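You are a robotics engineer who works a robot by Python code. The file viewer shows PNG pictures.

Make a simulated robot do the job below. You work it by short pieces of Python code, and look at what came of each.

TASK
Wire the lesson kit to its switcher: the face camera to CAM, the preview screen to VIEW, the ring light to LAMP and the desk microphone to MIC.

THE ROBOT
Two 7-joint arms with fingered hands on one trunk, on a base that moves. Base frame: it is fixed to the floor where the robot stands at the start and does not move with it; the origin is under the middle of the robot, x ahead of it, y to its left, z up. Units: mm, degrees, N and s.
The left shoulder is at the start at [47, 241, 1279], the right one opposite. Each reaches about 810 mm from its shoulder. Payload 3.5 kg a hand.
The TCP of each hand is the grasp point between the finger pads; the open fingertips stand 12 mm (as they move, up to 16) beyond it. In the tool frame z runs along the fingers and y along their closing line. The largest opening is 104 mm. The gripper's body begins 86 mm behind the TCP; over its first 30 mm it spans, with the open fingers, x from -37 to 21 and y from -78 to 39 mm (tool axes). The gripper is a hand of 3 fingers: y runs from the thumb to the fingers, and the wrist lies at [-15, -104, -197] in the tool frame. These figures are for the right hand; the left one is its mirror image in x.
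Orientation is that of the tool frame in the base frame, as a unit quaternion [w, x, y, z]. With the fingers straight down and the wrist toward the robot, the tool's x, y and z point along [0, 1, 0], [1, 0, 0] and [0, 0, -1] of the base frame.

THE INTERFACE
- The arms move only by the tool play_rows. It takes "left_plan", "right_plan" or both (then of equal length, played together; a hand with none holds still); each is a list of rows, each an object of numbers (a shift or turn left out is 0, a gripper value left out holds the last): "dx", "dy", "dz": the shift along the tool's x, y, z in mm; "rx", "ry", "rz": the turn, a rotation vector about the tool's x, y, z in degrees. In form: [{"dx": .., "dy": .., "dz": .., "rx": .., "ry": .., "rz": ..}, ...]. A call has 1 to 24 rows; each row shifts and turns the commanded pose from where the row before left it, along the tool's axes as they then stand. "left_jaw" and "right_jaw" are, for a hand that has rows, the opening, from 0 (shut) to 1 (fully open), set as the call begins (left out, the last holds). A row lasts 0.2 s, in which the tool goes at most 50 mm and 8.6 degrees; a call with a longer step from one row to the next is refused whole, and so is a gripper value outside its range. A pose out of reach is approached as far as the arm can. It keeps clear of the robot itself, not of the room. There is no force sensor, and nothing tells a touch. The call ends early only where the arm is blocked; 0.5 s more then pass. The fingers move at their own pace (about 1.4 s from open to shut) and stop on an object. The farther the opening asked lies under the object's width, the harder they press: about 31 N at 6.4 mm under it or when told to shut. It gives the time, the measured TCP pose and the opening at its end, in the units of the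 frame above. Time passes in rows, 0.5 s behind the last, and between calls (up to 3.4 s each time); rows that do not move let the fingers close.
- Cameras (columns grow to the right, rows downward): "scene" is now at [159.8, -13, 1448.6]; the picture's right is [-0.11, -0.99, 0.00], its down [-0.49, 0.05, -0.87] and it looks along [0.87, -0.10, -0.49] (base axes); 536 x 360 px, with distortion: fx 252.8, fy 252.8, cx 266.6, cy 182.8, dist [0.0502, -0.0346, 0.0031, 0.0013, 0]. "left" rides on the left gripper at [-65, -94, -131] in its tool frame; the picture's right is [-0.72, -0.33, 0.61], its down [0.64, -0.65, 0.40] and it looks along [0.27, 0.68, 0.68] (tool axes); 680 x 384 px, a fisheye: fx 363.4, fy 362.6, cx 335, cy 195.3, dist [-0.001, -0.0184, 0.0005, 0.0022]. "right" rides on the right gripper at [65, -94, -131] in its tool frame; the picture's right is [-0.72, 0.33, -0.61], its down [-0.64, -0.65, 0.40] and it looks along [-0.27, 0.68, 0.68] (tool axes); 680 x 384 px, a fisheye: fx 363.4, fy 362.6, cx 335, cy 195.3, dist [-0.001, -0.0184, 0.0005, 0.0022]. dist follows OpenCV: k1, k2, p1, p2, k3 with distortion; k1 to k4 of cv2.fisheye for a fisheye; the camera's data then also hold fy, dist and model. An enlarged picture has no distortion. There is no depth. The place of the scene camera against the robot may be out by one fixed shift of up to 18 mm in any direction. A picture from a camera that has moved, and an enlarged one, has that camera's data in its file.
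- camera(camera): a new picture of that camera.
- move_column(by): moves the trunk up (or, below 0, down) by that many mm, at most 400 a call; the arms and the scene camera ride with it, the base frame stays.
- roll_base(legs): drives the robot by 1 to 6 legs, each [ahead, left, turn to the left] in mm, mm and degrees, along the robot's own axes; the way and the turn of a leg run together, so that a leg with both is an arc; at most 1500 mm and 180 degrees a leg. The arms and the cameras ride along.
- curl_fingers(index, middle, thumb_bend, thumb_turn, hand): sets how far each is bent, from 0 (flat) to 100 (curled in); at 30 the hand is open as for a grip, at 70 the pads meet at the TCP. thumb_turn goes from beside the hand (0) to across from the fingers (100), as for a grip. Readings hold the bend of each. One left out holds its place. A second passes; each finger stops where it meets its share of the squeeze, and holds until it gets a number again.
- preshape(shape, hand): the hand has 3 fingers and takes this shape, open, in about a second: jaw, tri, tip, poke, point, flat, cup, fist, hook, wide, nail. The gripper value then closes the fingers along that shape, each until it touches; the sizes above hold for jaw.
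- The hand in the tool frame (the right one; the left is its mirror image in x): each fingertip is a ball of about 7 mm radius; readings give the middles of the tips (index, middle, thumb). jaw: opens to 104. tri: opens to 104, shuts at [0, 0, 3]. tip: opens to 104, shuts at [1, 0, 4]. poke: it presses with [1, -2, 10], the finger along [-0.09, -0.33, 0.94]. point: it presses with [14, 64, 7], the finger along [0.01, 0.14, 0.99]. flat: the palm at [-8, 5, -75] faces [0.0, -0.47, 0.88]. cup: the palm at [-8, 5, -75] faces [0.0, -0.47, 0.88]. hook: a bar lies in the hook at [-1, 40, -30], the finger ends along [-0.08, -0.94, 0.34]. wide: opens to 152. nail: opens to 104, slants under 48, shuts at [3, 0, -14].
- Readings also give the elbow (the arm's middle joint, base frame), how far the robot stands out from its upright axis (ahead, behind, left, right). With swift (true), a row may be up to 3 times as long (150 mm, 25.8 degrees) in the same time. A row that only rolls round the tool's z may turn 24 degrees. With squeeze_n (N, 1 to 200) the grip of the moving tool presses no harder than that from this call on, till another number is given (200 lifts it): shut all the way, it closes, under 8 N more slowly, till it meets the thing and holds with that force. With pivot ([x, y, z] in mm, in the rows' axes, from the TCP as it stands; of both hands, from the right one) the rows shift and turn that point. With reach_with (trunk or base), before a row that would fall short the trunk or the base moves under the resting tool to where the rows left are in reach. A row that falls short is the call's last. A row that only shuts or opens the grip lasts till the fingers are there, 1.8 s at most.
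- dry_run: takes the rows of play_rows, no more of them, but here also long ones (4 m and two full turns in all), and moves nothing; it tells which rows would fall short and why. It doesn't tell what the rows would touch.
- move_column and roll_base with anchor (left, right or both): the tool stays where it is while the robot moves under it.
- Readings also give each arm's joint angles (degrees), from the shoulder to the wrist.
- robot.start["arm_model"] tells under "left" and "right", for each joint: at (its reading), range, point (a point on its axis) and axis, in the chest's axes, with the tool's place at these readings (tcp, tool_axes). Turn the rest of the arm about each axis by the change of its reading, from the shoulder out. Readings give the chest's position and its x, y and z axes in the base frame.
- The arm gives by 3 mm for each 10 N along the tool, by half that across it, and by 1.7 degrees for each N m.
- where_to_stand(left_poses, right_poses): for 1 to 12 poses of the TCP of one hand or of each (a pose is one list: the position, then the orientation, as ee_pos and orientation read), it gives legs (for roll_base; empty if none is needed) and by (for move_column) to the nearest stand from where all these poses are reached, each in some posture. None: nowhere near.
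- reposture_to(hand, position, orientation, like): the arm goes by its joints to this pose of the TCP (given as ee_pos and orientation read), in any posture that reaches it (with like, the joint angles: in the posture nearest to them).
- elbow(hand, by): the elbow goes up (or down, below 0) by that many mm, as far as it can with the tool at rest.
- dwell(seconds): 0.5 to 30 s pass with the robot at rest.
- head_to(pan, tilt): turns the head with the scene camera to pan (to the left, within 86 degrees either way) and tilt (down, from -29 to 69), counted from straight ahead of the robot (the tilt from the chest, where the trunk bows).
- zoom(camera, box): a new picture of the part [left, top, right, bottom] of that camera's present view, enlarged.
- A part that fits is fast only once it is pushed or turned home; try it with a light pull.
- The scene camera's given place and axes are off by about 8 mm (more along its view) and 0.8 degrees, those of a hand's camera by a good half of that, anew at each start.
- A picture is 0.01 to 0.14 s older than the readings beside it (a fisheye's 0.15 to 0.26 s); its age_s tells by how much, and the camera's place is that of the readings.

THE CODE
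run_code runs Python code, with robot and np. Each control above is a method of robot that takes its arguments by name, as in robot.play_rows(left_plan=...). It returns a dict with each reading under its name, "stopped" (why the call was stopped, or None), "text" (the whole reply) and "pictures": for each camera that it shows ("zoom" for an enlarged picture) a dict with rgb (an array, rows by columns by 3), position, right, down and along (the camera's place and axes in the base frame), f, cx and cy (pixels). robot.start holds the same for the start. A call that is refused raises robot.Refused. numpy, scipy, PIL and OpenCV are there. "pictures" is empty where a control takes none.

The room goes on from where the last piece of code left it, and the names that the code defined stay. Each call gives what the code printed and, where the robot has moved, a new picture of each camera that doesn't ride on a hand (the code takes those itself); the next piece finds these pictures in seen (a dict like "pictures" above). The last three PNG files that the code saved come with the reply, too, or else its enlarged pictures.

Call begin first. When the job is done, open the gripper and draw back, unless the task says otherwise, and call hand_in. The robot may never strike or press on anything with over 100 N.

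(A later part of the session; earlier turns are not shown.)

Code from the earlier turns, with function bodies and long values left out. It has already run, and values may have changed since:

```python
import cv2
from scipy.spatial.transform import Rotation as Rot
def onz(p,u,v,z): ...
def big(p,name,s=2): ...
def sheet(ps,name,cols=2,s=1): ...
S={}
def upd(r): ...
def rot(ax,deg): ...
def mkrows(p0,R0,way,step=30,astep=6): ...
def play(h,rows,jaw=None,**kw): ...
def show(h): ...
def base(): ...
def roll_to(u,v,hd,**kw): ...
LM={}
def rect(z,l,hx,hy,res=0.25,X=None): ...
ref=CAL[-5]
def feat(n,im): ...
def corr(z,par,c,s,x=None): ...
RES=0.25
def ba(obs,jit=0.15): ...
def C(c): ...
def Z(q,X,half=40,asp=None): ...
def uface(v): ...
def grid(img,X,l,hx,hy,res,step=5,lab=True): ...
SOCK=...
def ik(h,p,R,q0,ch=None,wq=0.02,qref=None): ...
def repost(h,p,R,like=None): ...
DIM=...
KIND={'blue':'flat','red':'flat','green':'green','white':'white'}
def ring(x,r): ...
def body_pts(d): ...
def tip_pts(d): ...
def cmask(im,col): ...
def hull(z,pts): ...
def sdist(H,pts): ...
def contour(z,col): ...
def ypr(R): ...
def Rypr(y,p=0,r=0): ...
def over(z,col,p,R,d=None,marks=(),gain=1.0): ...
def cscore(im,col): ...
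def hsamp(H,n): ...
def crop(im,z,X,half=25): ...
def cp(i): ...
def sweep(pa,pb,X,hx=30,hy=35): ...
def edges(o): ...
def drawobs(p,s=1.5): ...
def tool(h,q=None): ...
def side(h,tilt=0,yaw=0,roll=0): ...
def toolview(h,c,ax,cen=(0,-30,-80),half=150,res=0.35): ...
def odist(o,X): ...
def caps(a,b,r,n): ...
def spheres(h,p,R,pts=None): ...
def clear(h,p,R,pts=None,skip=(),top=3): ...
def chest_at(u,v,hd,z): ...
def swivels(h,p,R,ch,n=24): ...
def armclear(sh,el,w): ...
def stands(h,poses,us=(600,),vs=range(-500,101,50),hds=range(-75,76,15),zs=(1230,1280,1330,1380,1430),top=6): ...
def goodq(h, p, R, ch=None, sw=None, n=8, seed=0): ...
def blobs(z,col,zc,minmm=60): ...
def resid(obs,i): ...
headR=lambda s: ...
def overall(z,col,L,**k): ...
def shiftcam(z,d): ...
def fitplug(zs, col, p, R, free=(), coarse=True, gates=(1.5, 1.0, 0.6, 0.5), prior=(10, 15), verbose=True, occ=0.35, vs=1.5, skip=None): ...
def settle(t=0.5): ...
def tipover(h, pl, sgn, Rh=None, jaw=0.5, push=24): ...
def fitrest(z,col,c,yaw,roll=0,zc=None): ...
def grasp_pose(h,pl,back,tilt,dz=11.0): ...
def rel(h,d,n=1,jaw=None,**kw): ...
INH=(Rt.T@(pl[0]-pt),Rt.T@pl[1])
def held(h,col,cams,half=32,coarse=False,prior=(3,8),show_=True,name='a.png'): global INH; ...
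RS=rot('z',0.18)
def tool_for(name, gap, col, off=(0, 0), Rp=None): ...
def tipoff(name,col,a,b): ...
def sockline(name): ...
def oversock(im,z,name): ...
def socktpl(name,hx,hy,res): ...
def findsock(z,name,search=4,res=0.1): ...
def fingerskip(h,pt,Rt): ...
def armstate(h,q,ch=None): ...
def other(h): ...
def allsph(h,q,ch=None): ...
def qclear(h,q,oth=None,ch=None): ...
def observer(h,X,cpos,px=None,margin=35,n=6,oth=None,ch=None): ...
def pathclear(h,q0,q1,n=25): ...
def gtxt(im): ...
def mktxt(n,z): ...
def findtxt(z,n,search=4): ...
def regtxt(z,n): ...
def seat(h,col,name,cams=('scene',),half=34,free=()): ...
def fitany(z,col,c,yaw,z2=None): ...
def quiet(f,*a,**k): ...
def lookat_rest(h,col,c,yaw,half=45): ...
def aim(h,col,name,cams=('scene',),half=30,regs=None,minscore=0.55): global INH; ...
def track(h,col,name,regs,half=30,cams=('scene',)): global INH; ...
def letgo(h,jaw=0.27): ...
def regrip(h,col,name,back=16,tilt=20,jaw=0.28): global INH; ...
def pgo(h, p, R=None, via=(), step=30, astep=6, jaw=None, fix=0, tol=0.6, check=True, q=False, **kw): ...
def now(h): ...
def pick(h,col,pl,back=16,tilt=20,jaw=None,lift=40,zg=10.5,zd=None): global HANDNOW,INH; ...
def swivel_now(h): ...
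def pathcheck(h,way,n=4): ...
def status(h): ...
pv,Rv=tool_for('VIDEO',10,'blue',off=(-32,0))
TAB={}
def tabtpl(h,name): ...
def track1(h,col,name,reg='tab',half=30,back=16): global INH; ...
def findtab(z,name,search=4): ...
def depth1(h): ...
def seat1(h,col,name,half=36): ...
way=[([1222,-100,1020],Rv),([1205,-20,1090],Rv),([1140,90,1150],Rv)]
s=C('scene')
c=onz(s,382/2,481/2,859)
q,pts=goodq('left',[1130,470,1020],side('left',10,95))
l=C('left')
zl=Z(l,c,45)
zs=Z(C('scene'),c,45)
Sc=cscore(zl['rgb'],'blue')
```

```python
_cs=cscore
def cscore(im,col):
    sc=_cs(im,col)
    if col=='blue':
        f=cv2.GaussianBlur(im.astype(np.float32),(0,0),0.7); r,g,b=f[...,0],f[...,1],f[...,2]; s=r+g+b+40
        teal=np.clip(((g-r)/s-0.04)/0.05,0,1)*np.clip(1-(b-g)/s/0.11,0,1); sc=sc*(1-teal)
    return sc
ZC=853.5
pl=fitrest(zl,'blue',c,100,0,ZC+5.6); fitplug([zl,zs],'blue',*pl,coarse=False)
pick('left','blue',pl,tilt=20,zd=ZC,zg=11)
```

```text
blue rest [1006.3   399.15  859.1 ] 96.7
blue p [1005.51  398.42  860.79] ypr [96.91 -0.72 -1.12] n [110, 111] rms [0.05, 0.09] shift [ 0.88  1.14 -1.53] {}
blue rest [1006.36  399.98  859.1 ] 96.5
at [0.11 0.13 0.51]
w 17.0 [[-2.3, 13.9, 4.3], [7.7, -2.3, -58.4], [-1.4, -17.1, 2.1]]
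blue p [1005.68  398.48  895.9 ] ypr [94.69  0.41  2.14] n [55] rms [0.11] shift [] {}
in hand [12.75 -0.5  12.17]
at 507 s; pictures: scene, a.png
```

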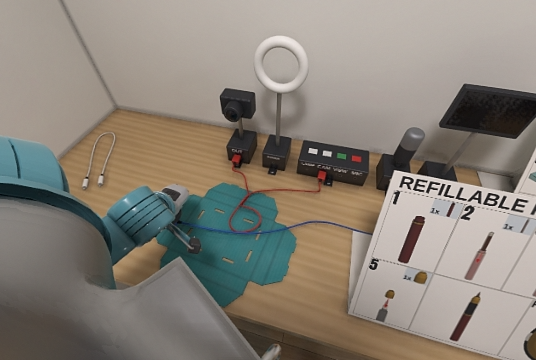

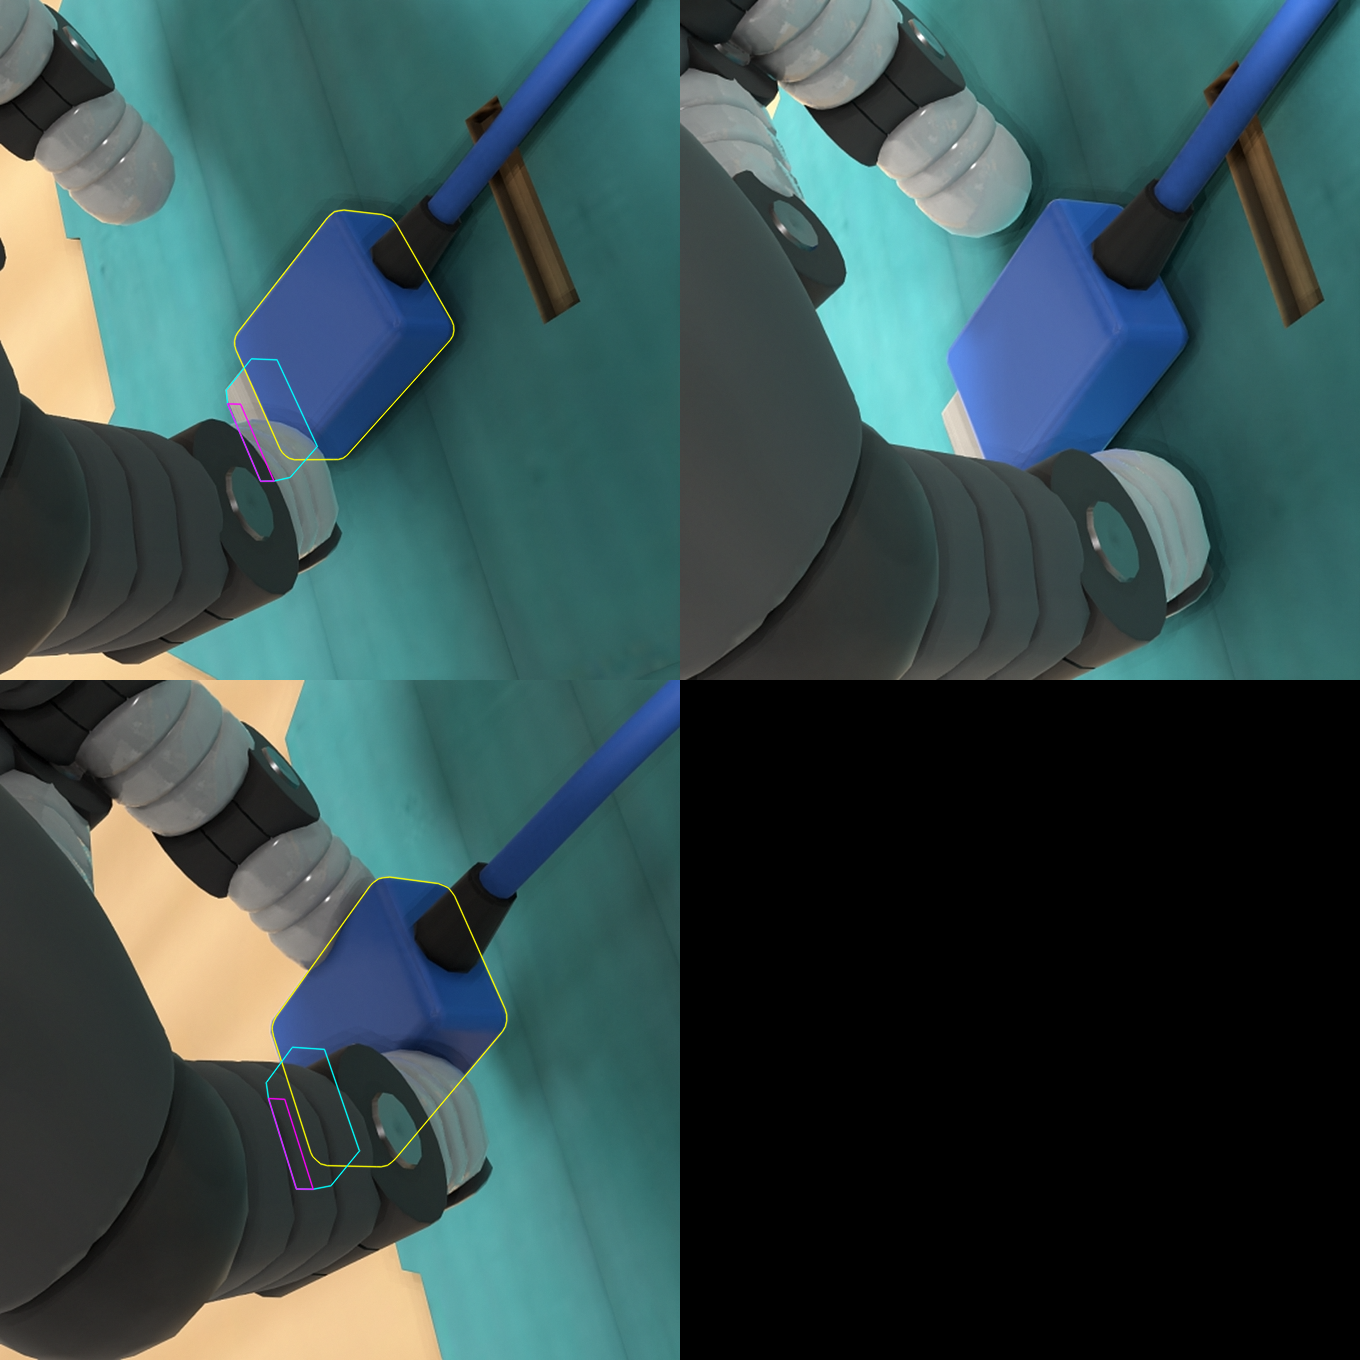

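```python
pt,Rt=tool_for('VIEW',35,'blue'); print(pt,clear('left',*tool_for('VIEW',-9,'blue'),skip=('thumb','fing')))
way=[([1070,340,970],side('left',15,60)),([1090,230,1000],side('left',15,20)),([1120,110,970],Rt),([1170,25,920],Rt)]
pgo('left',way[-1][0],Rt,via=way[:-1],step=14,astep=4); status('left')
upd(robot.head_to(pan=25,tilt=48))
pgo('left',pt,Rt,step=8); status('left')
OFF={}
aim('left','blue','VIEW',regs={'scene':'MIC'}); big(C('scene'),'b.png')
```

```text
[1207.82   18.8   887.37] [(43, 'switcher', 'palm'), (62, 'ring', 'wrist'), (74, 'ring', 'flange')]
left hand would fall short: row 1 (row 1: joint 4 at its end (1 is at the shoulder); short by 71.0 mm and 26.0 degrees; another posture of the arm reaches the last pose; with reach_with the robot looks for a place from which the rows are in reach)
Traceback (most recent call last):
  File "code99", line 4, in <module>
    pgo('left',way[-1][0],Rt,via=way[:-1],step=14,astep=4); status('left')
    ~~~^^^^^^^^^^^^^^^^^^^^^^^^^^^^^^^^^^^^^^^^^^^^^^^^^^^
  File "code77", line 5, in pgo
    if check and not reach(h,list(via)+[(p,R)]): raise RuntimeError('not in reach')
                                                 ^^^^^^^^^^^^^^^^^^^^^^^^^^^^^^^^^^
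RuntimeError: not in reach
at 507 s; pictures: scene
```

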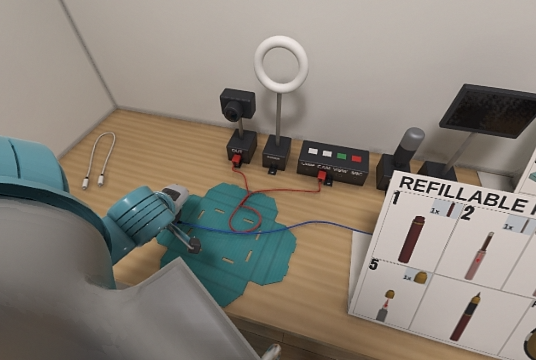

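```python
way=[([1070,385,915],side('left',10,70)),([1110,320,960],side('left',10,35)),([1120,210,985],side('left',15,10)),([1130,110,965],Rt),([1170,25,920],Rt)]
pgo('left',way[-1][0],Rt,via=way[:-1],step=14,astep=4); status('left')
upd(robot.head_to(pan=25,tilt=48))
pgo('left',pt,Rt,step=8); status('left')
OFF={}
aim('left','blue','VIEW',regs={'scene':'MIC'}); big(C('scene'),'b.png')
```

```text
left at [1170.63   25.25  923.25] err [-0.63 -0.25 -3.25] [ 0.39  0.09 -0.26] w 17.6 elbow [ 974.  383. 1085.] q [ 25.  42. -33. 105.  45. -54. -29.]
clear [(89, 'poster', 'palm'), (102, 'poster', 'flange'), (115, 'gusset', 'palm'), (116, 'poster', 'wrist')] swivel 125
left at [1208.3    18.04  886.03] err [-0.49  0.76  1.34] [-0.06 -0.13 -0.11] w 16.7 elbow [ 985.  355. 1085.] q [ 29.  38. -36.  90.  50. -48. -39.]
clear [(72, 'switcher', 'palm'), (93, 'desk', 'palm'), (104, 'ring', 'wrist'), (105, 'switcher', 'flange')] swivel 125
VIEW seen off by [-0. -2.] score 0.49 view dir [ 0.78 -0.43 -0.46]
  kept [0. 0. 0.]
MIC seen off by [0.2 2.5] score 0.19 view dir [ 0.68 -0.1  -0.73]
  kept [0. 0. 0.]
blue p [1223.82   20.54  878.29] ypr [ 7.2   0.91 -0.41] n [50, 68] rms [0.12, 0.19] shift [-0.33 -0.11 -0.24] {}
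in hand [12.31 -1.92 13.31] change [-0.44 -1.42  1.14] [-0.58  0.74  7.03]
tip - socket [-35.29   1.96  -2.35] ypr [ 7.2   0.91 -0.41]
at 521 s; pictures: scene, a.png, b.png
```

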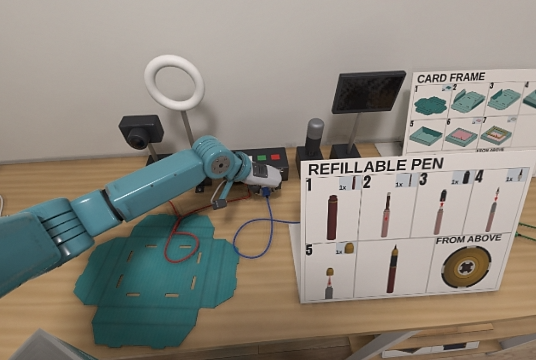

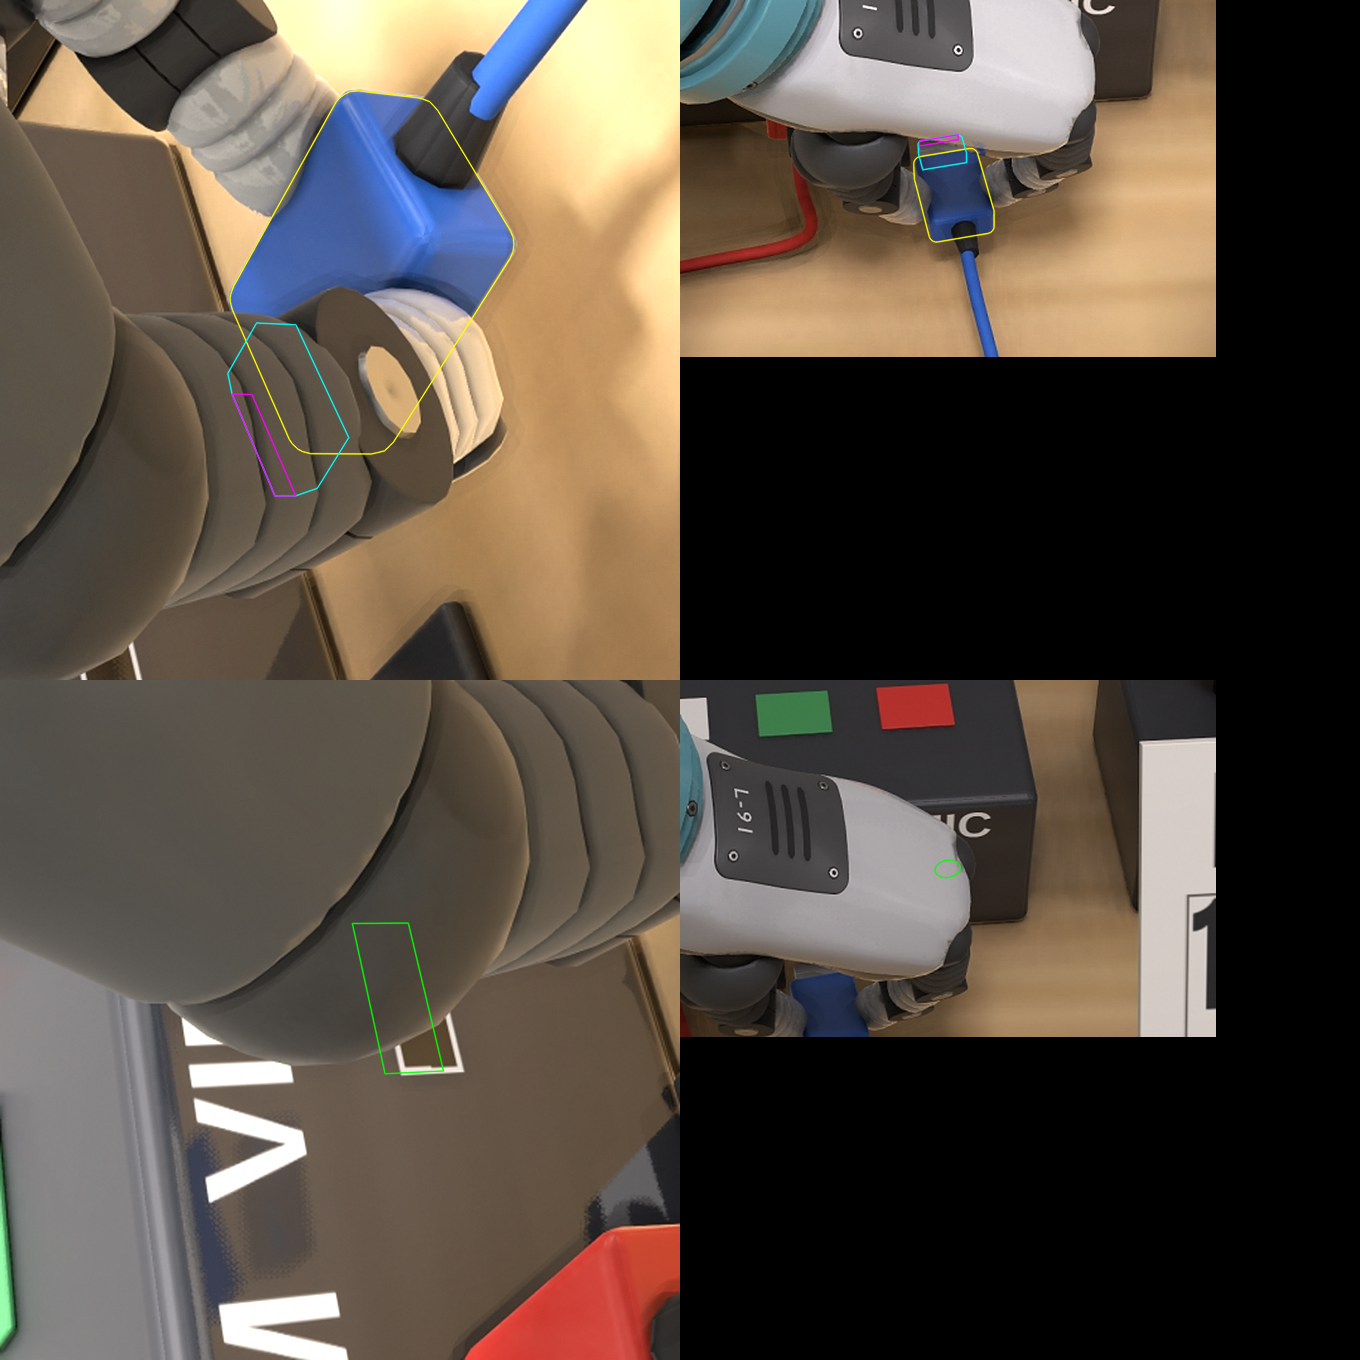

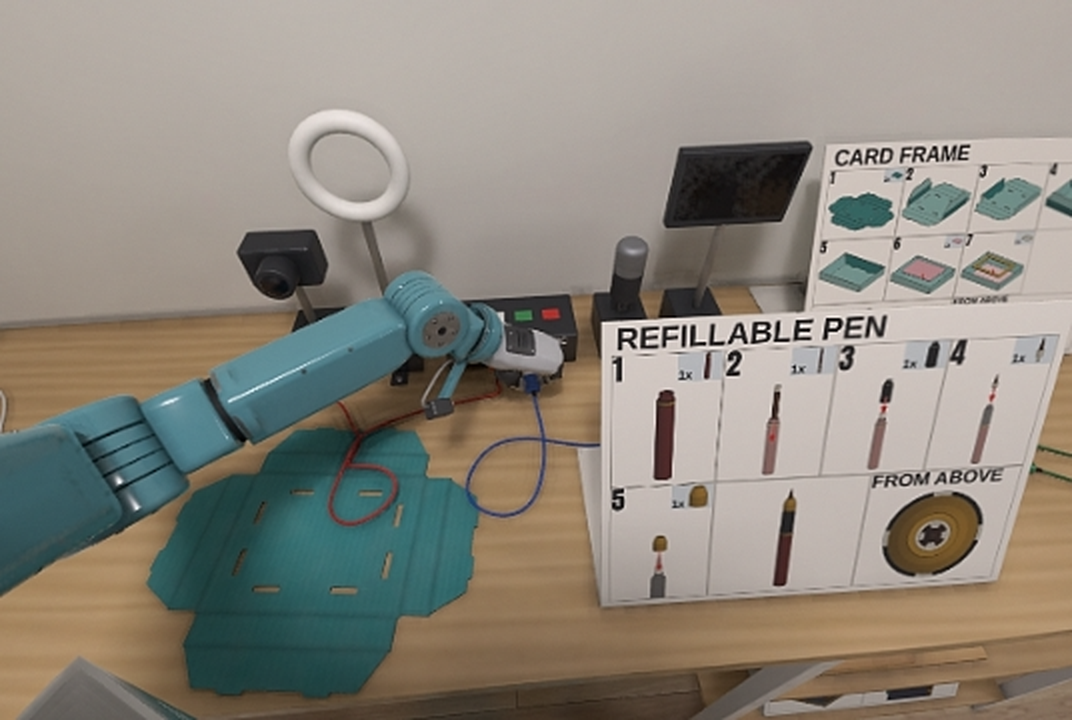

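```python
def findlm(z,n,search=4):
    l=LM[n]; hx,hy=l['size']; zr=corr(ref['z'][n],ref['p'],'scene',ref['S']); T=feat(n,rect(zr,l,hx,hy)); I=feat(n,rect(z,l,hx+search,hy+search))
    m=cv2.matchTemplate(I,T,cv2.TM_CCOEFF_NORMED); _,mx,_,(a,b)=cv2.minMaxLoc(m)
    da=db=0
    if 0<a<m.shape[1]-1 and 0<b<m.shape[0]-1: da=0.5*(m[b,a-1]-m[b,a+1])/(m[b,a-1]-2*mx+m[b,a+1]); db=0.5*(m[b-1,a]-m[b+1,a])/(m[b-1,a]-2*mx+m[b+1,a])
    off=((a+da)*RES-search)*l['e1']+((b+db)*RES-search)*l['e2']; d=l['X']-z['position']; d/=np.linalg.norm(d)
    if n.startswith('btn'): off=off+[-0.15,-0.4,0]   # the sockets were measured 0.4 mm to the right of these marks' frame
    return off,mx,d
def register(q,rn,half=30):
    if rn.startswith('T:'): z=Z(q,np.array(SOCK[rn[2:]])+[0,0,18],half); off,mx,d=findtxt(z,rn[2:]); ok=mx>0.6
    elif rn.startswith('tab:'): z=Z(q,TAB[rn[4:]][0],28); off,mx,d=findtab(z,rn[4:]); ok=mx>0.7
    elif rn in LM: z=Z(q,LM[rn]['X'],half); off,mx,d=findlm(z,rn); ok=mx>0.8; off=off+([0.15,0.4,0] if rn.startswith('btn') else 0)
    else: z=Z(q,np.array(SOCK[rn])+[0,0,6],half); off,mx,d=quiet(findsock,z,rn); ok=mx>0.55
    return off-d*(off@d),mx,ok
def track(h,col,name,regs,half=30,cams=('scene',),prior=(2,5)):
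    global INH
    l=C(h); pt,Rt=tool(h,l); zs=[]; ms=[]
    for c in (h,)+tuple(cams):
        q=l if c==h else C(c); rn=regs.get(c)
        if rn:
            off,mx,ok=register(q,rn); ms.append(round(mx,2))
            if ok: OFF[c]=off
        if c==h: OFF.setdefault(h,np.zeros(3)); p0=pt+Rt@INH[0]-OFF[h]; R0=Rt@INH[1]; X=p0-R0[:,0]*(10 if KIND[col]=='flat' else 4)
        zs.append(shiftcam(Z(q,X,half),-OFF.get(c,0)))
    a,b,_=fitplug(zs,col,p0,R0,prior=prior,coarse=False,vs=0.3,skip=fingerskip(h,pt-OFF[h],Rt),verbose=False); vs=fitplug.views
    INH=(Rt.T@(a+OFF[h]-pt),Rt.T@b); ft=np.array(S[h+'_fingertips']); track.front=a-SOCK[name]; track.tip=a+b[:,0]*DIM[KIND[col]]['tl']-SOCK[name]; track.R=b
    print(ms,'front',track.front.round(1),'tip',track.tip.round(1),'ypr',ypr(b).round(1),'inhand',INH[0].round(1),'fingers',ft[0],ft[2],'w',S[h+'_width'])
    return [oversock(over(z,col,a,b,gain=1.3),z,name) for z in vs]
def align(h,col,gap,step=5,turn=True):
    # relative move: square the plug and put its tip gap mm before the socket
    pt,Rt=now(h); b=track.R; d=DIM[KIND[col]]
    if 'D' in d:
        ax=np.cross(b[:,0],RS[:,0]); dR=Rot.from_rotvec(ax).as_matrix()
    else:
        bb=b if b[2,2]>0 else b@rot('u',180); dR=RS@bb.T
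    if not turn: dR=np.eye(3)
    tipv=Rt@(INH[0]+INH[1][:,0]*d['tl']); p1=pt+tipv+(np.array([-gap,0,0])-track.tip)-dR@tipv
    play(h,mkrows(pt,Rt,[(p1,dR@Rt)],step,2)); settle()
RG={'scene':'btn3','left':'T:CAM'}
track('left','blue','VIEW',RG); print(OFF)
align('left','blue',12); t_=track('left','blue','VIEW',RG); print(OFF)
sheet(t_+[C('left')],'a.png',2)
```

```text
[0.43, 1.0] front [-44.1   0.7  -2.3] tip [-35.2   1.8  -2.5] ypr [ 7.1  0.9 -0.6] inhand [12.6 -0.9 12.8] fingers [ 0.3 13.5  4.9] [ -1.5 -15.1   2. ] w 16.7
{'left': array([0., 0., 0.]), 'scene': array([-0.04,  0.03, -0.05])}
[0.51, 1.0] front [-20.3  -1.1   2.1] tip [-11.3  -1.5   2.3] ypr [-2.7 -1.   1.8] inhand [12.9 -1.2 11.1] fingers [ 0.3 13.5  4.9] [ -1.1 -15.6   2. ] w 16.6
{'left': array([0., 0., 0.]), 'scene': array([-0.01,  0.05, -0.02])}
at 522 s; pictures: scene, a.png
```

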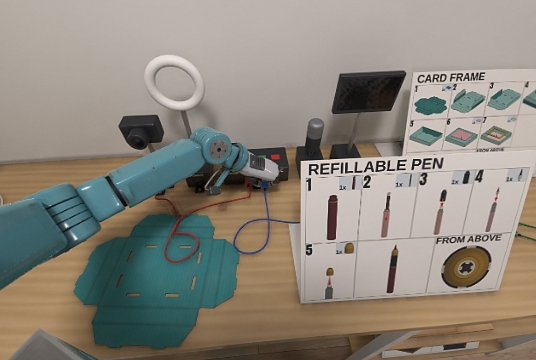

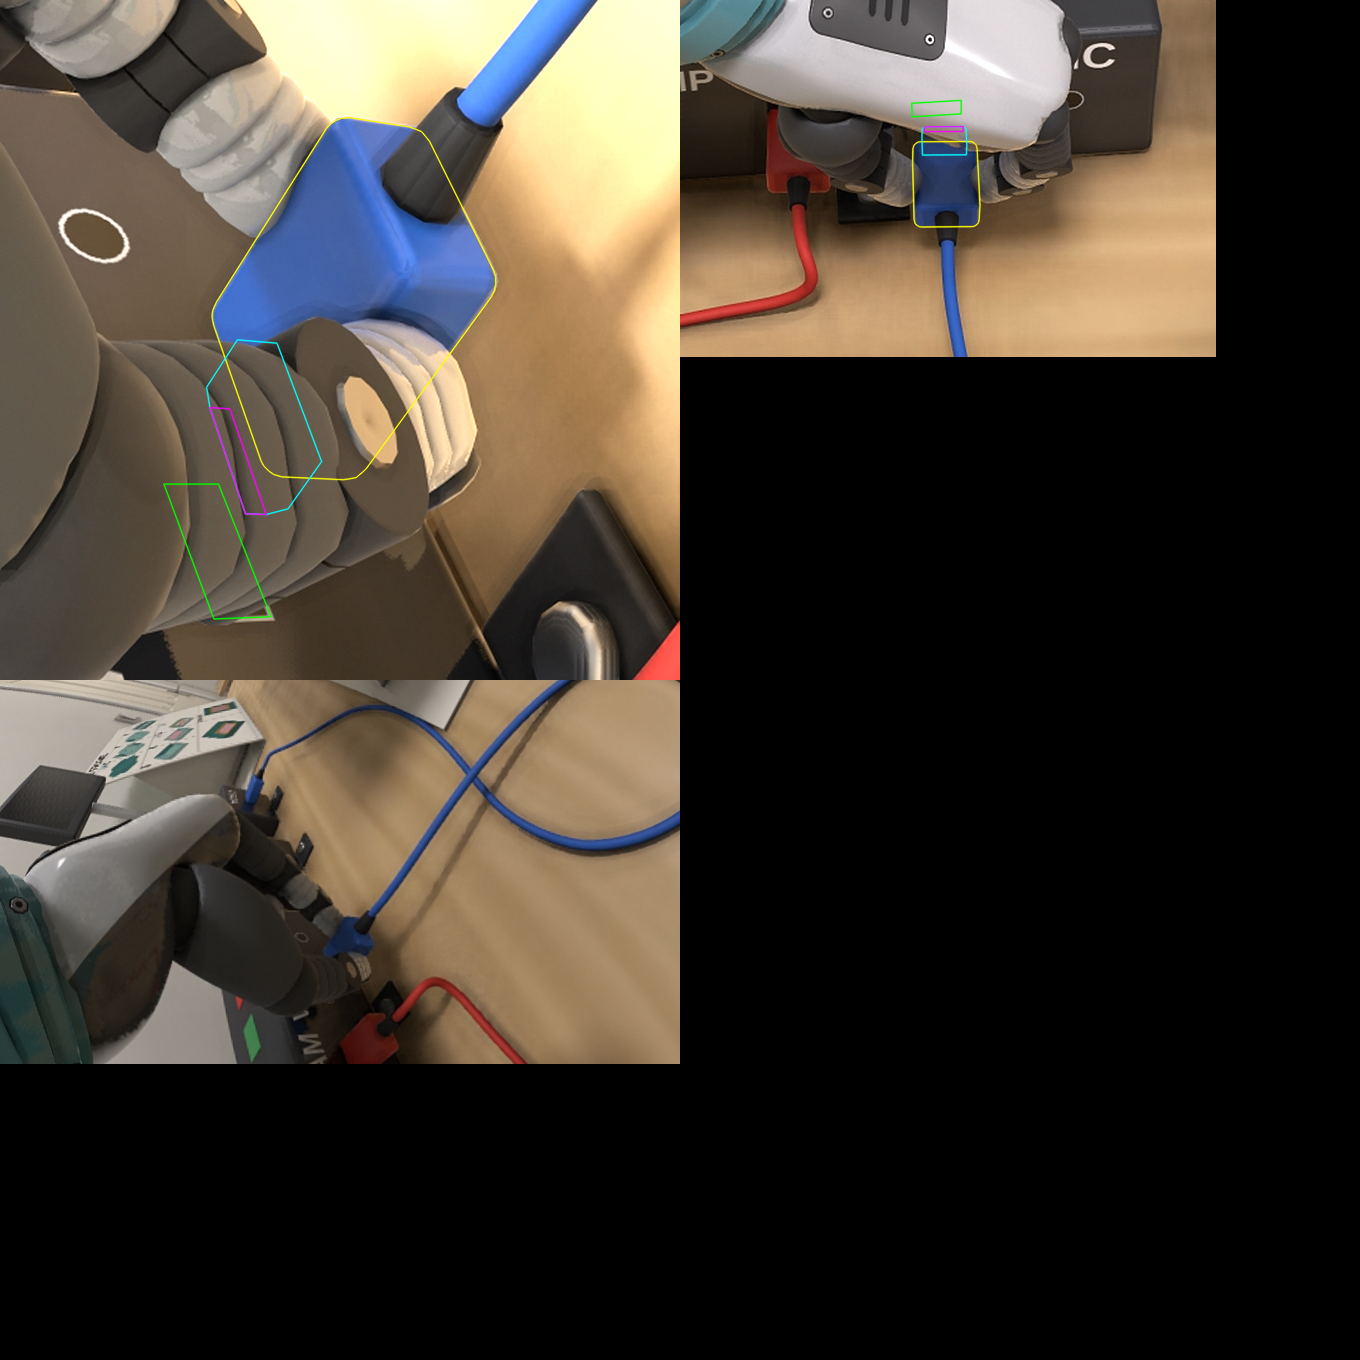

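```python
def register(q,rn,half=30):
    if rn.startswith('T:'): z=Z(q,np.array(SOCK[rn[2:]])+[0,0,18],half); off,mx,d=findtxt(z,rn[2:]); ok=mx>0.6
    elif rn.startswith('tab:'): z=Z(q,TAB[rn[4:]][0],28); off,mx,d=findtab(z,rn[4:]); ok=mx>0.7
    elif rn in LM: z=Z(q,LM[rn]['X'],half); off,mx,d=findlm(z,rn); ok=mx>0.8; off=off+([0.15,0.85,-0.2] if rn.startswith('btn') else 0)
    else: z=Z(q,np.array(SOCK[rn])+[0,0,6],half); off,mx,d=quiet(findsock,z,rn); ok=mx>0.55
    return off-d*(off@d),mx,ok
l=C('left'); print(register(l,'MIC'),register(l,'btn2'))
RG={'scene':'btn3','left':'MIC'}
track('left','blue','VIEW',RG); align('left','blue',3,turn=False); t_=track('left','blue','VIEW',RG)
l=C('left'); print(register(l,'MIC'),register(l,'btn2'))
sheet(t_,'a.png',2)
```

```text
(array([0.11, 0.08, 0.02]), 0.9469015598297119, True) (array([ 0.14,  0.48, -0.34]), 0.9657995700836182, True)
[0.94, 1.0] front [-20.1  -1.5   1.9] tip [-11.1  -1.9   2.1] ypr [-2.7 -1.1  1.7] inhand [13.1 -0.9 11.4] fingers [ 0.3 13.5  4.9] [ -1.1 -15.6   2. ] w 16.6
[0.96, 0.99] front [-11.9   0.7  -0. ] tip [-2.9  0.2  0.3] ypr [-2.6 -2.   1.8] inhand [13.5 -0.4 11.8] fingers [ 0.3 13.5  4.9] [ -1.1 -15.6   2. ] w 16.6
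(array([-0.03,  0.03, -0.08]), 0.9559512138366699, True) (array([ 0.34,  0.74, -0.27]), 0.989391028881073, True)
at 524 s; pictures: scene, a.png
```

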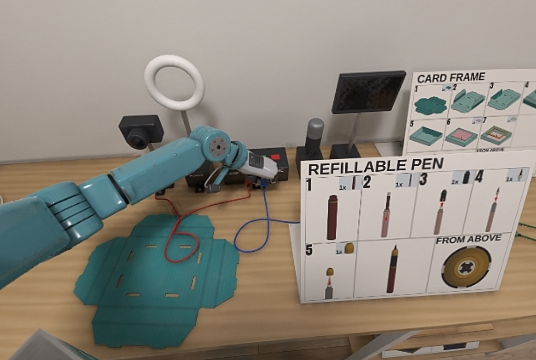

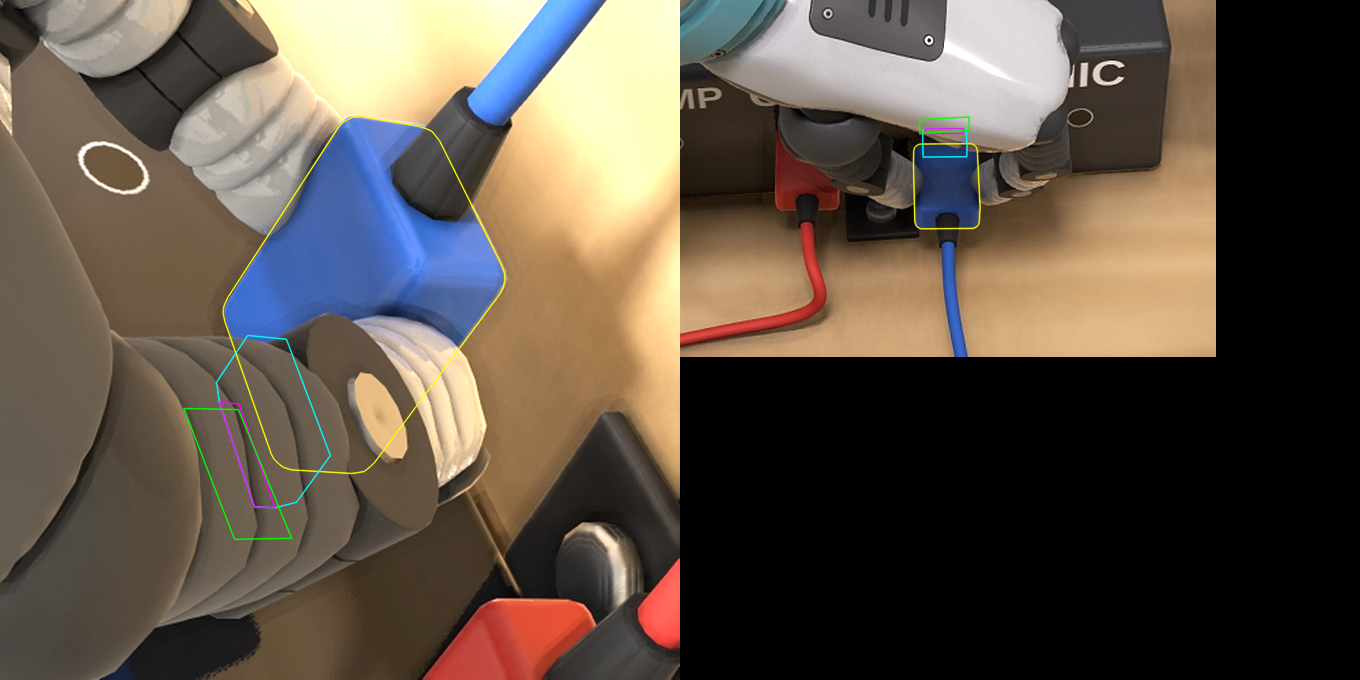

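```python
RG={'scene':'MIC','left':'MIC'}
def feed(h,col,name,RG,maxover=11,step=2.5,n=9,**k):
    f0=track.front[0]; tot=0
    for i in range(n):
        rel(h,[step,0,0],n=2); tot+=step; settle(); t_=track(h,col,name,RG,**k); over_=tot-(track.front[0]-f0); print('   overdrive',round(over_,1))
        if track.front[0]>-0.7 or over_>maxover: break
    feed.over=over_; return t_
sheet(feed('left','blue','VIEW',RG),'a.png',2)
```

```text
[0.85, 0.94] front [-9.2  1.   0.1] tip [-0.3  0.5  0.4] ypr [-3.3 -2.   1.1] inhand [13.7 -0.5 12. ] fingers [-0.4 13.7  4.1] [ -1.1 -15.7   2. ] w 17.4
   overdrive -0.2
[0.73, 0.94] front [-7.5  1.7  0.1] tip [1.5 0.9 0.5] ypr [-5.4 -2.7  1.8] inhand [12.9 -1.1 11.3] fingers [-1.2 13.2  4. ] [ -0.3 -16.3   1.7] w 15.4
   overdrive 0.6
[0.62, 0.94] front [-6.4  0.9  0. ] tip [2.5 0.3 0.5] ypr [-3.8 -3.3  0.9] inhand [13.  -0.3 11.5] fingers [-1.2 13.2  4. ] [ -0.9 -14.2   1.6] w 13.6
   overdrive 2.0
[0.55, 0.94] front [-3.6  0.6 -0.6] tip [ 5.3 -0.1 -0.1] ypr [-4.3 -3.6  1.8] inhand [12.6 -0.2 11.4] fingers [-1.2 13.2  4. ] [ -0.9 -14.2   1.6] w 13.5
   overdrive 1.7
[0.42, 0.94] front [-2.4  0.7 -0.8] tip [ 6.6 -0.  -0.3] ypr [-4.5 -3.2  1.3] inhand [12.5  0.3 11.9] fingers [-1.2 13.2  4. ] [ -0.9 -14.2   1.6] w 13.6
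   overdrive 3.0
[0.09, 0.93] front [-3.5  0.4  0. ] tip [ 5.5 -0.1  0.4] ypr [-3.4 -2.5  0.7] inhand [11.8 -0.3 11.4] fingers [-1.2 13.2  4. ] [ -1.3 -14.4   2.7] w 13.6
   overdrive 6.6
[0.18, 0.94] front [1.  0.3 0.4] tip [ 9.9 -0.1  0.8] ypr [-2.2 -2.4  0.9] inhand [11.6 -0.7 11.2] fingers [-1.2 13.2  4. ] [ -1.3 -14.4   2.7] w 13.6
   overdrive 4.6
at 532 s; pictures: scene, a.png
```

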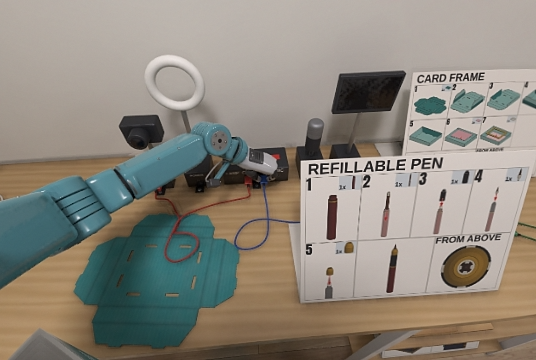

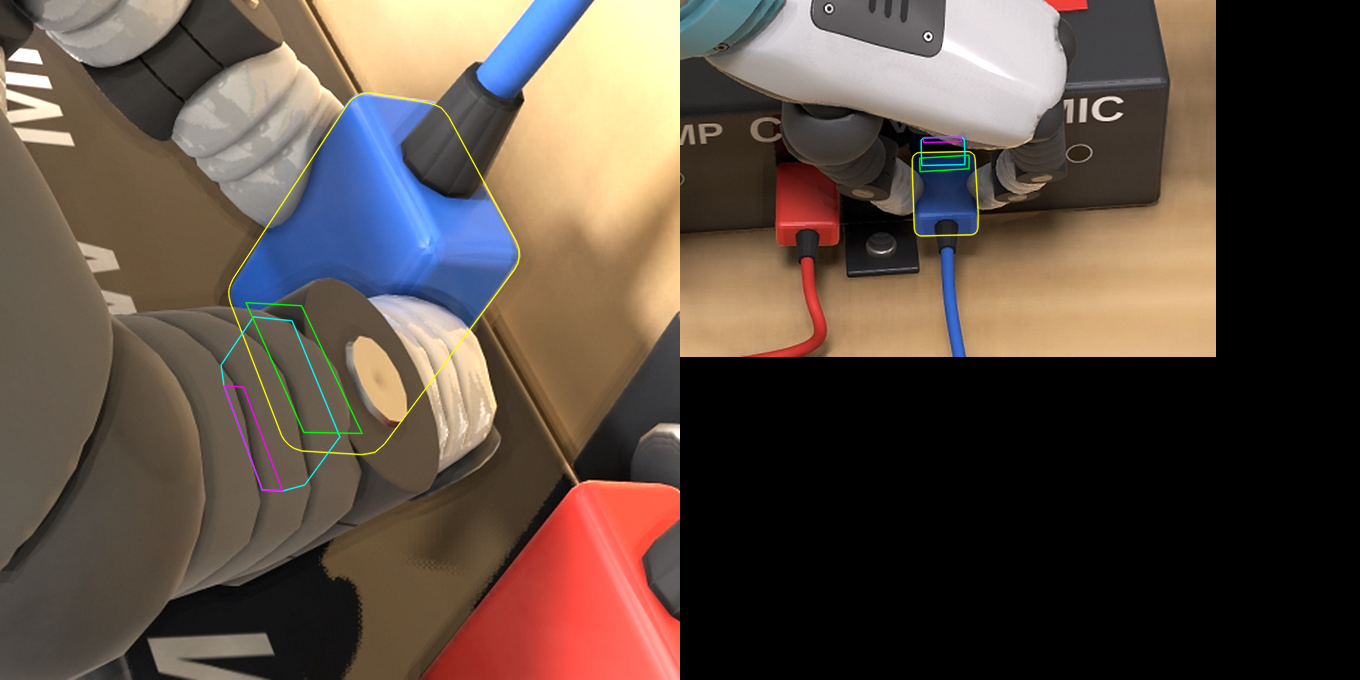

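```python
RG={'scene':'MIC','left':'btn2'}
def finish(h,col,name,RG,over,jaw,pull=3,**k):
    for d in(2.5,-(over+2.5),-pull): rel(h,[d,0,0],n=3); settle(); print(d,end=' '); t_=track(h,col,name,RG,**k)
    rel(h,[pull+2,0,0],n=3); rel(h,[-2,0,0],n=2); play(h,[dict(dx=0)],jaw=jaw); settle(); print('w',S[h+'_width'])
    rel(h,[-8,0,28],n=5); rel(h,[-25,0,25],n=4)
finish('left','blue','VIEW',RG,5.5,0.25)
pgo('left',[1190,125,945],side('left',10,25),step=20); settle(0.5)
sheet(seat('left','blue','VIEW')+seat('left','red','CAM'),'a.png',2)
```

```text
2.5 [0.82, 0.87] front [-1.1  0.   1.6] tip [7.9 0.1 2. ] ypr [ 0.6 -2.3 -0.3] inhand [10.8 -2.1  9.7] fingers [-1.2 13.2  4. ] [ -3.2 -14.9   1.4] w 13.7
-8.0 [0.82, 0.89] front [-2.1  0.5  1.5] tip [6.9 0.6 1.8] ypr [ 0.5 -2.1  1.3] inhand [12.3 -2.3 10. ] fingers [-0.3 13.1  4.3] [ -1.2 -15.3   1.7] w 13.5
-3 [0.83, 0.95] front [-2.7  1.1  1.5] tip [6.2 0.2 1.9] ypr [-5.9 -2.1  3.7] inhand [13.7 -0.9 10.6] fingers [-1.2 13.3  3.9] [  1.6 -14.2   2.2] w 12.7
w 27.1
left at [1189.59  123.99  944.91] err [0.41 1.01 0.09] [0.13 0.06 0.11] w 27.1 elbow [ 971.  442. 1125.] q [ 18.  54. -24. 110.  50. -59.  -7.]
VIEW label off [-0.05  0.1 ] 0.92
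VIEW label off [0.4 0.1] 0.99
blue p [1266.89   20.67  881.18] ypr [-5.12 -1.73  2.75] n [109, 109] rms [0.1, 0.28] shift [-0.02  0.   -0.02] {}
front - socket [-1.15  0.97  0.68]
CAM label off [0.25 0.25] 0.33
CAM label off [ 0.55 -0.05] 0.98
red p [1267.72   63.79  881.09] ypr [-2.46 -2.86  1.42] n [59, 111] rms [0.13, 0.12] shift [0. 0. 0.] {}
front - socket [-0.17  0.09  0.59]
at 545 s; pictures: scene, a.png
```

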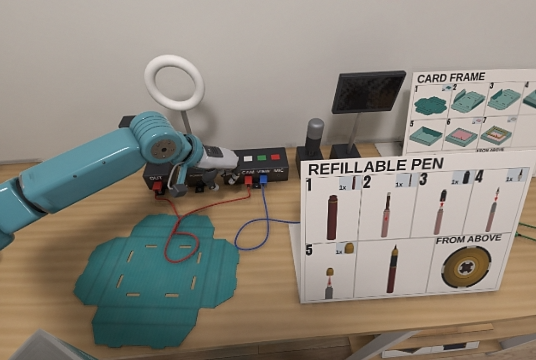

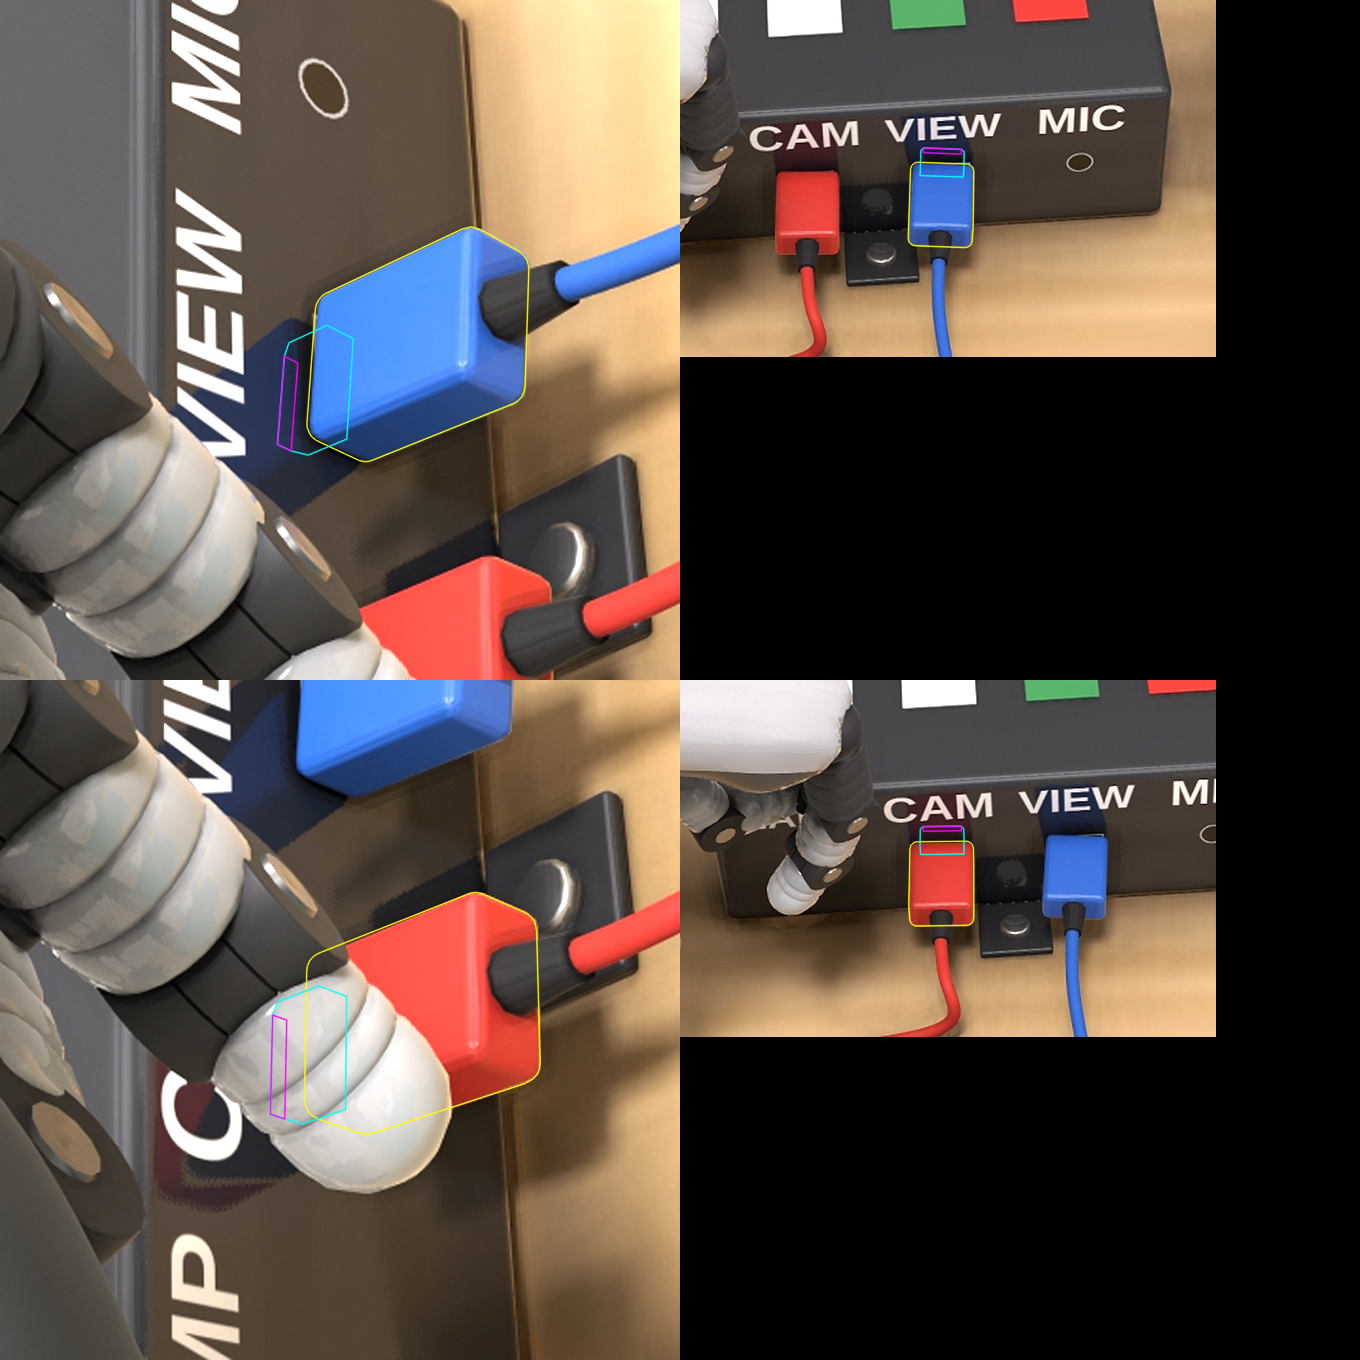

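```python
def strack(h,col,name,rn,half=30):
    s=C('scene'); off,mx,ok=register(s,rn); X=np.array(SOCK[name]); z=shiftcam(Z(s,X-[10,0,0],half),-off); l=C(h); pt,Rt=tool(h,l); zl=Z(l,X-[10,0,0],half)
    a,b,_=fitplug([z,zl],col,X,RS,prior=(2,5),coarse=False,vs=1.5,skip=fingerskip(h,pt,Rt),verbose=False); r=a-z['position']; r/=np.linalg.norm(r); f=a-X; f=f-r*f[2]/r[2]
    print(round(mx,2),'front',f.round(1),'ypr',ypr(b).round(1)); strack.yaw=ypr(b)[0]; strack.front=f
    return [over(v,col,a,b,gain=1.3) for v in fitplug.views]
Rh=side('left',20,0.18); g=np.array(SOCK['VIEW'])-[16,0,-2.5]-Rh[:,2]*3.7
pgo('left',g+[-8,-1.5,30],Rh,via=[(g+[-45,20,60],Rh)],jaw=0.27,step=20); pgo('left',g+[0,-1.5,0],Rh,step=5)
t0=strack('left','blue','VIEW','MIC'); sheet(t0,'a.png',2)
```

```text
left at [1243.94   18.99  916.19] err [-1.17 -0.79  0.29] [ 0.13 -0.24 -0.33] w 28.2 elbow [1012.  335. 1109.] q [ 38.  38. -38.  83.  58. -53. -45.]
left at [1249.15   17.76  885.74] err [1.62 0.44 0.74] [0.19 0.23 0.33] w 25.5 elbow [1005.  328. 1097.] q [ 38.  35. -38.  77.  59. -49. -50.]
0.18 front [ 1. -3.  0.] ypr [-4.9 -1.4  1.7]
at 550 s; pictures: scene, a.png
```

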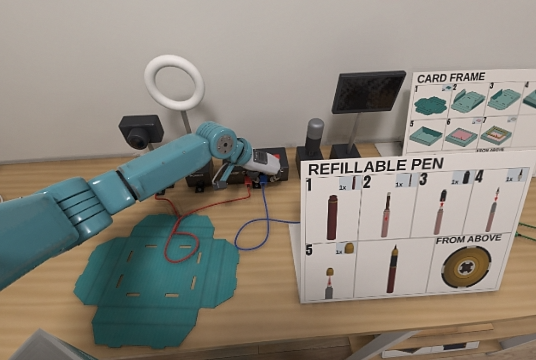

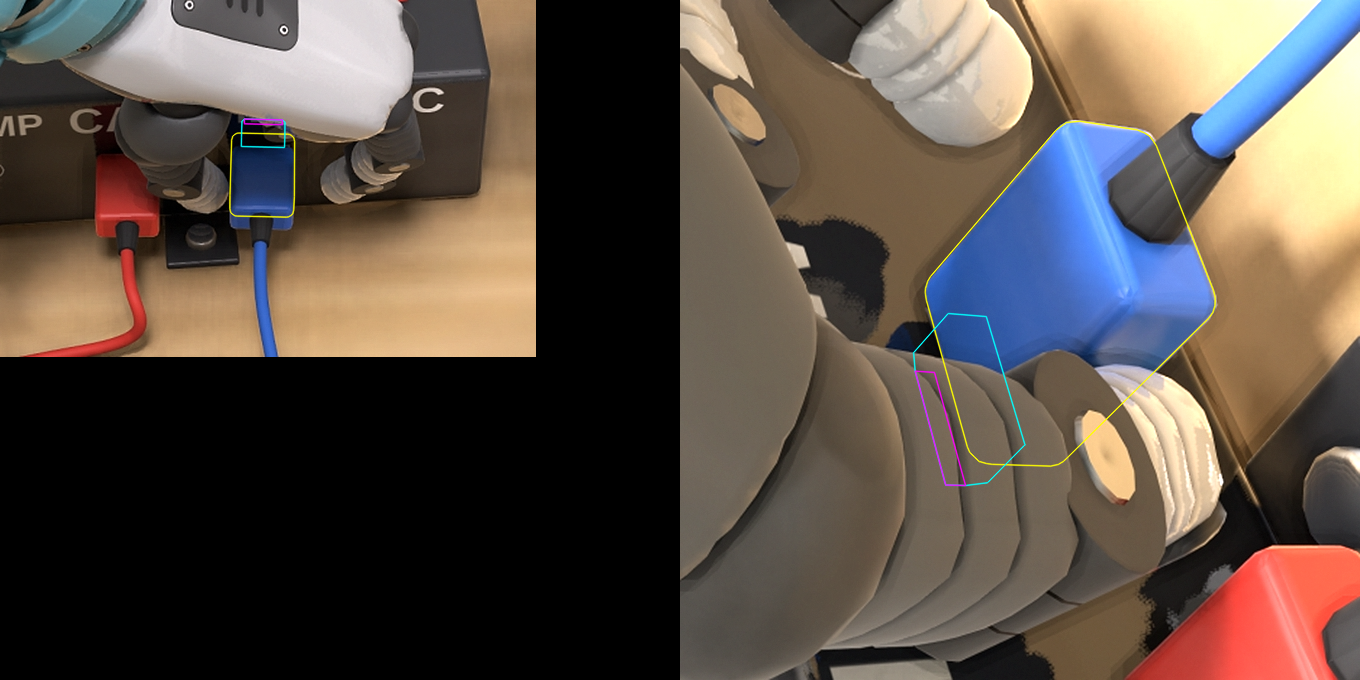

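```python
def strack(h,col,name,half=30):
    s=C('scene'); X=np.array(SOCK[name]); z=shiftcam(Z(s,X-[10,0,0],half),-OFF['scene']); l=C(h); pt,Rt=tool(h,l); zl=Z(l,X-[10,0,0],half)
    a,b,_=fitplug([z,zl],col,X,RS,prior=(2,5),coarse=False,vs=1.5,skip=fingerskip(h,pt,Rt),verbose=False); r=a-z['position']; r/=np.linalg.norm(r); f=a-X; f=f-r*f[2]/r[2]
    print('front',f.round(1),'ypr',ypr(b).round(1),S[h+'_fingertips']); strack.yaw=ypr(b)[0]; strack.front=f
    return [over(v,col,a,b,gain=1.3) for v in fitplug.views]
print(OFF['scene']); strack('left','blue','VIEW')
rel('left',[0,1,0]); play('left',[dict(dx=0)],jaw=0); settle(); strack('left','blue','VIEW')
for d in(3,3,2,-4): rel('left',[d,0,0],n=3); settle(); print(d,end=' '); t_=strack('left','blue','VIEW')
sheet(t_,'a.png',2)
```

```text
[-0.06  0.51 -0.13]
front [-0.2  0.5  0. ] ypr [-4.9 -2.1  2.2] [[0.2, 22.0, 4.0], [9.4, -2.8, -47.4], [-0.4, -22.7, 3.7]]
front [-0.1 -0.2  0. ] ypr [-0.4 -2.8  1.2] [[0.0, 12.7, 3.9], [8.8, -2.7, -54.5], [-0.3, -14.6, 3.0]]
3 front [ 0.1 -0.3  0. ] ypr [ 0.9 -1.6  0.5] [[0.0, 12.7, 3.9], [8.9, -2.9, -58.5], [-1.5, -14.5, 2.8]]
3 front [-0.  -0.7  0. ] ypr [ 4.7 -1.7 -0.8] [[0.0, 12.7, 3.9], [8.9, -2.9, -58.5], [-2.7, -14.7, 3.2]]
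2 front [ 0.  -0.6  0. ] ypr [ 4.9 -0.7 -0.5] [[0.0, 12.7, 3.9], [9.5, -1.6, -59.6], [-1.9, -15.6, 2.2]]
-4 front [ 0.4 -0.2  0. ] ypr [ 2.5 -0.1  0.1] [[0.0, 12.7, 3.9], [9.5, -1.6, -59.6], [-0.9, -14.6, 2.5]]
at 557 s; pictures: scene, a.png
```

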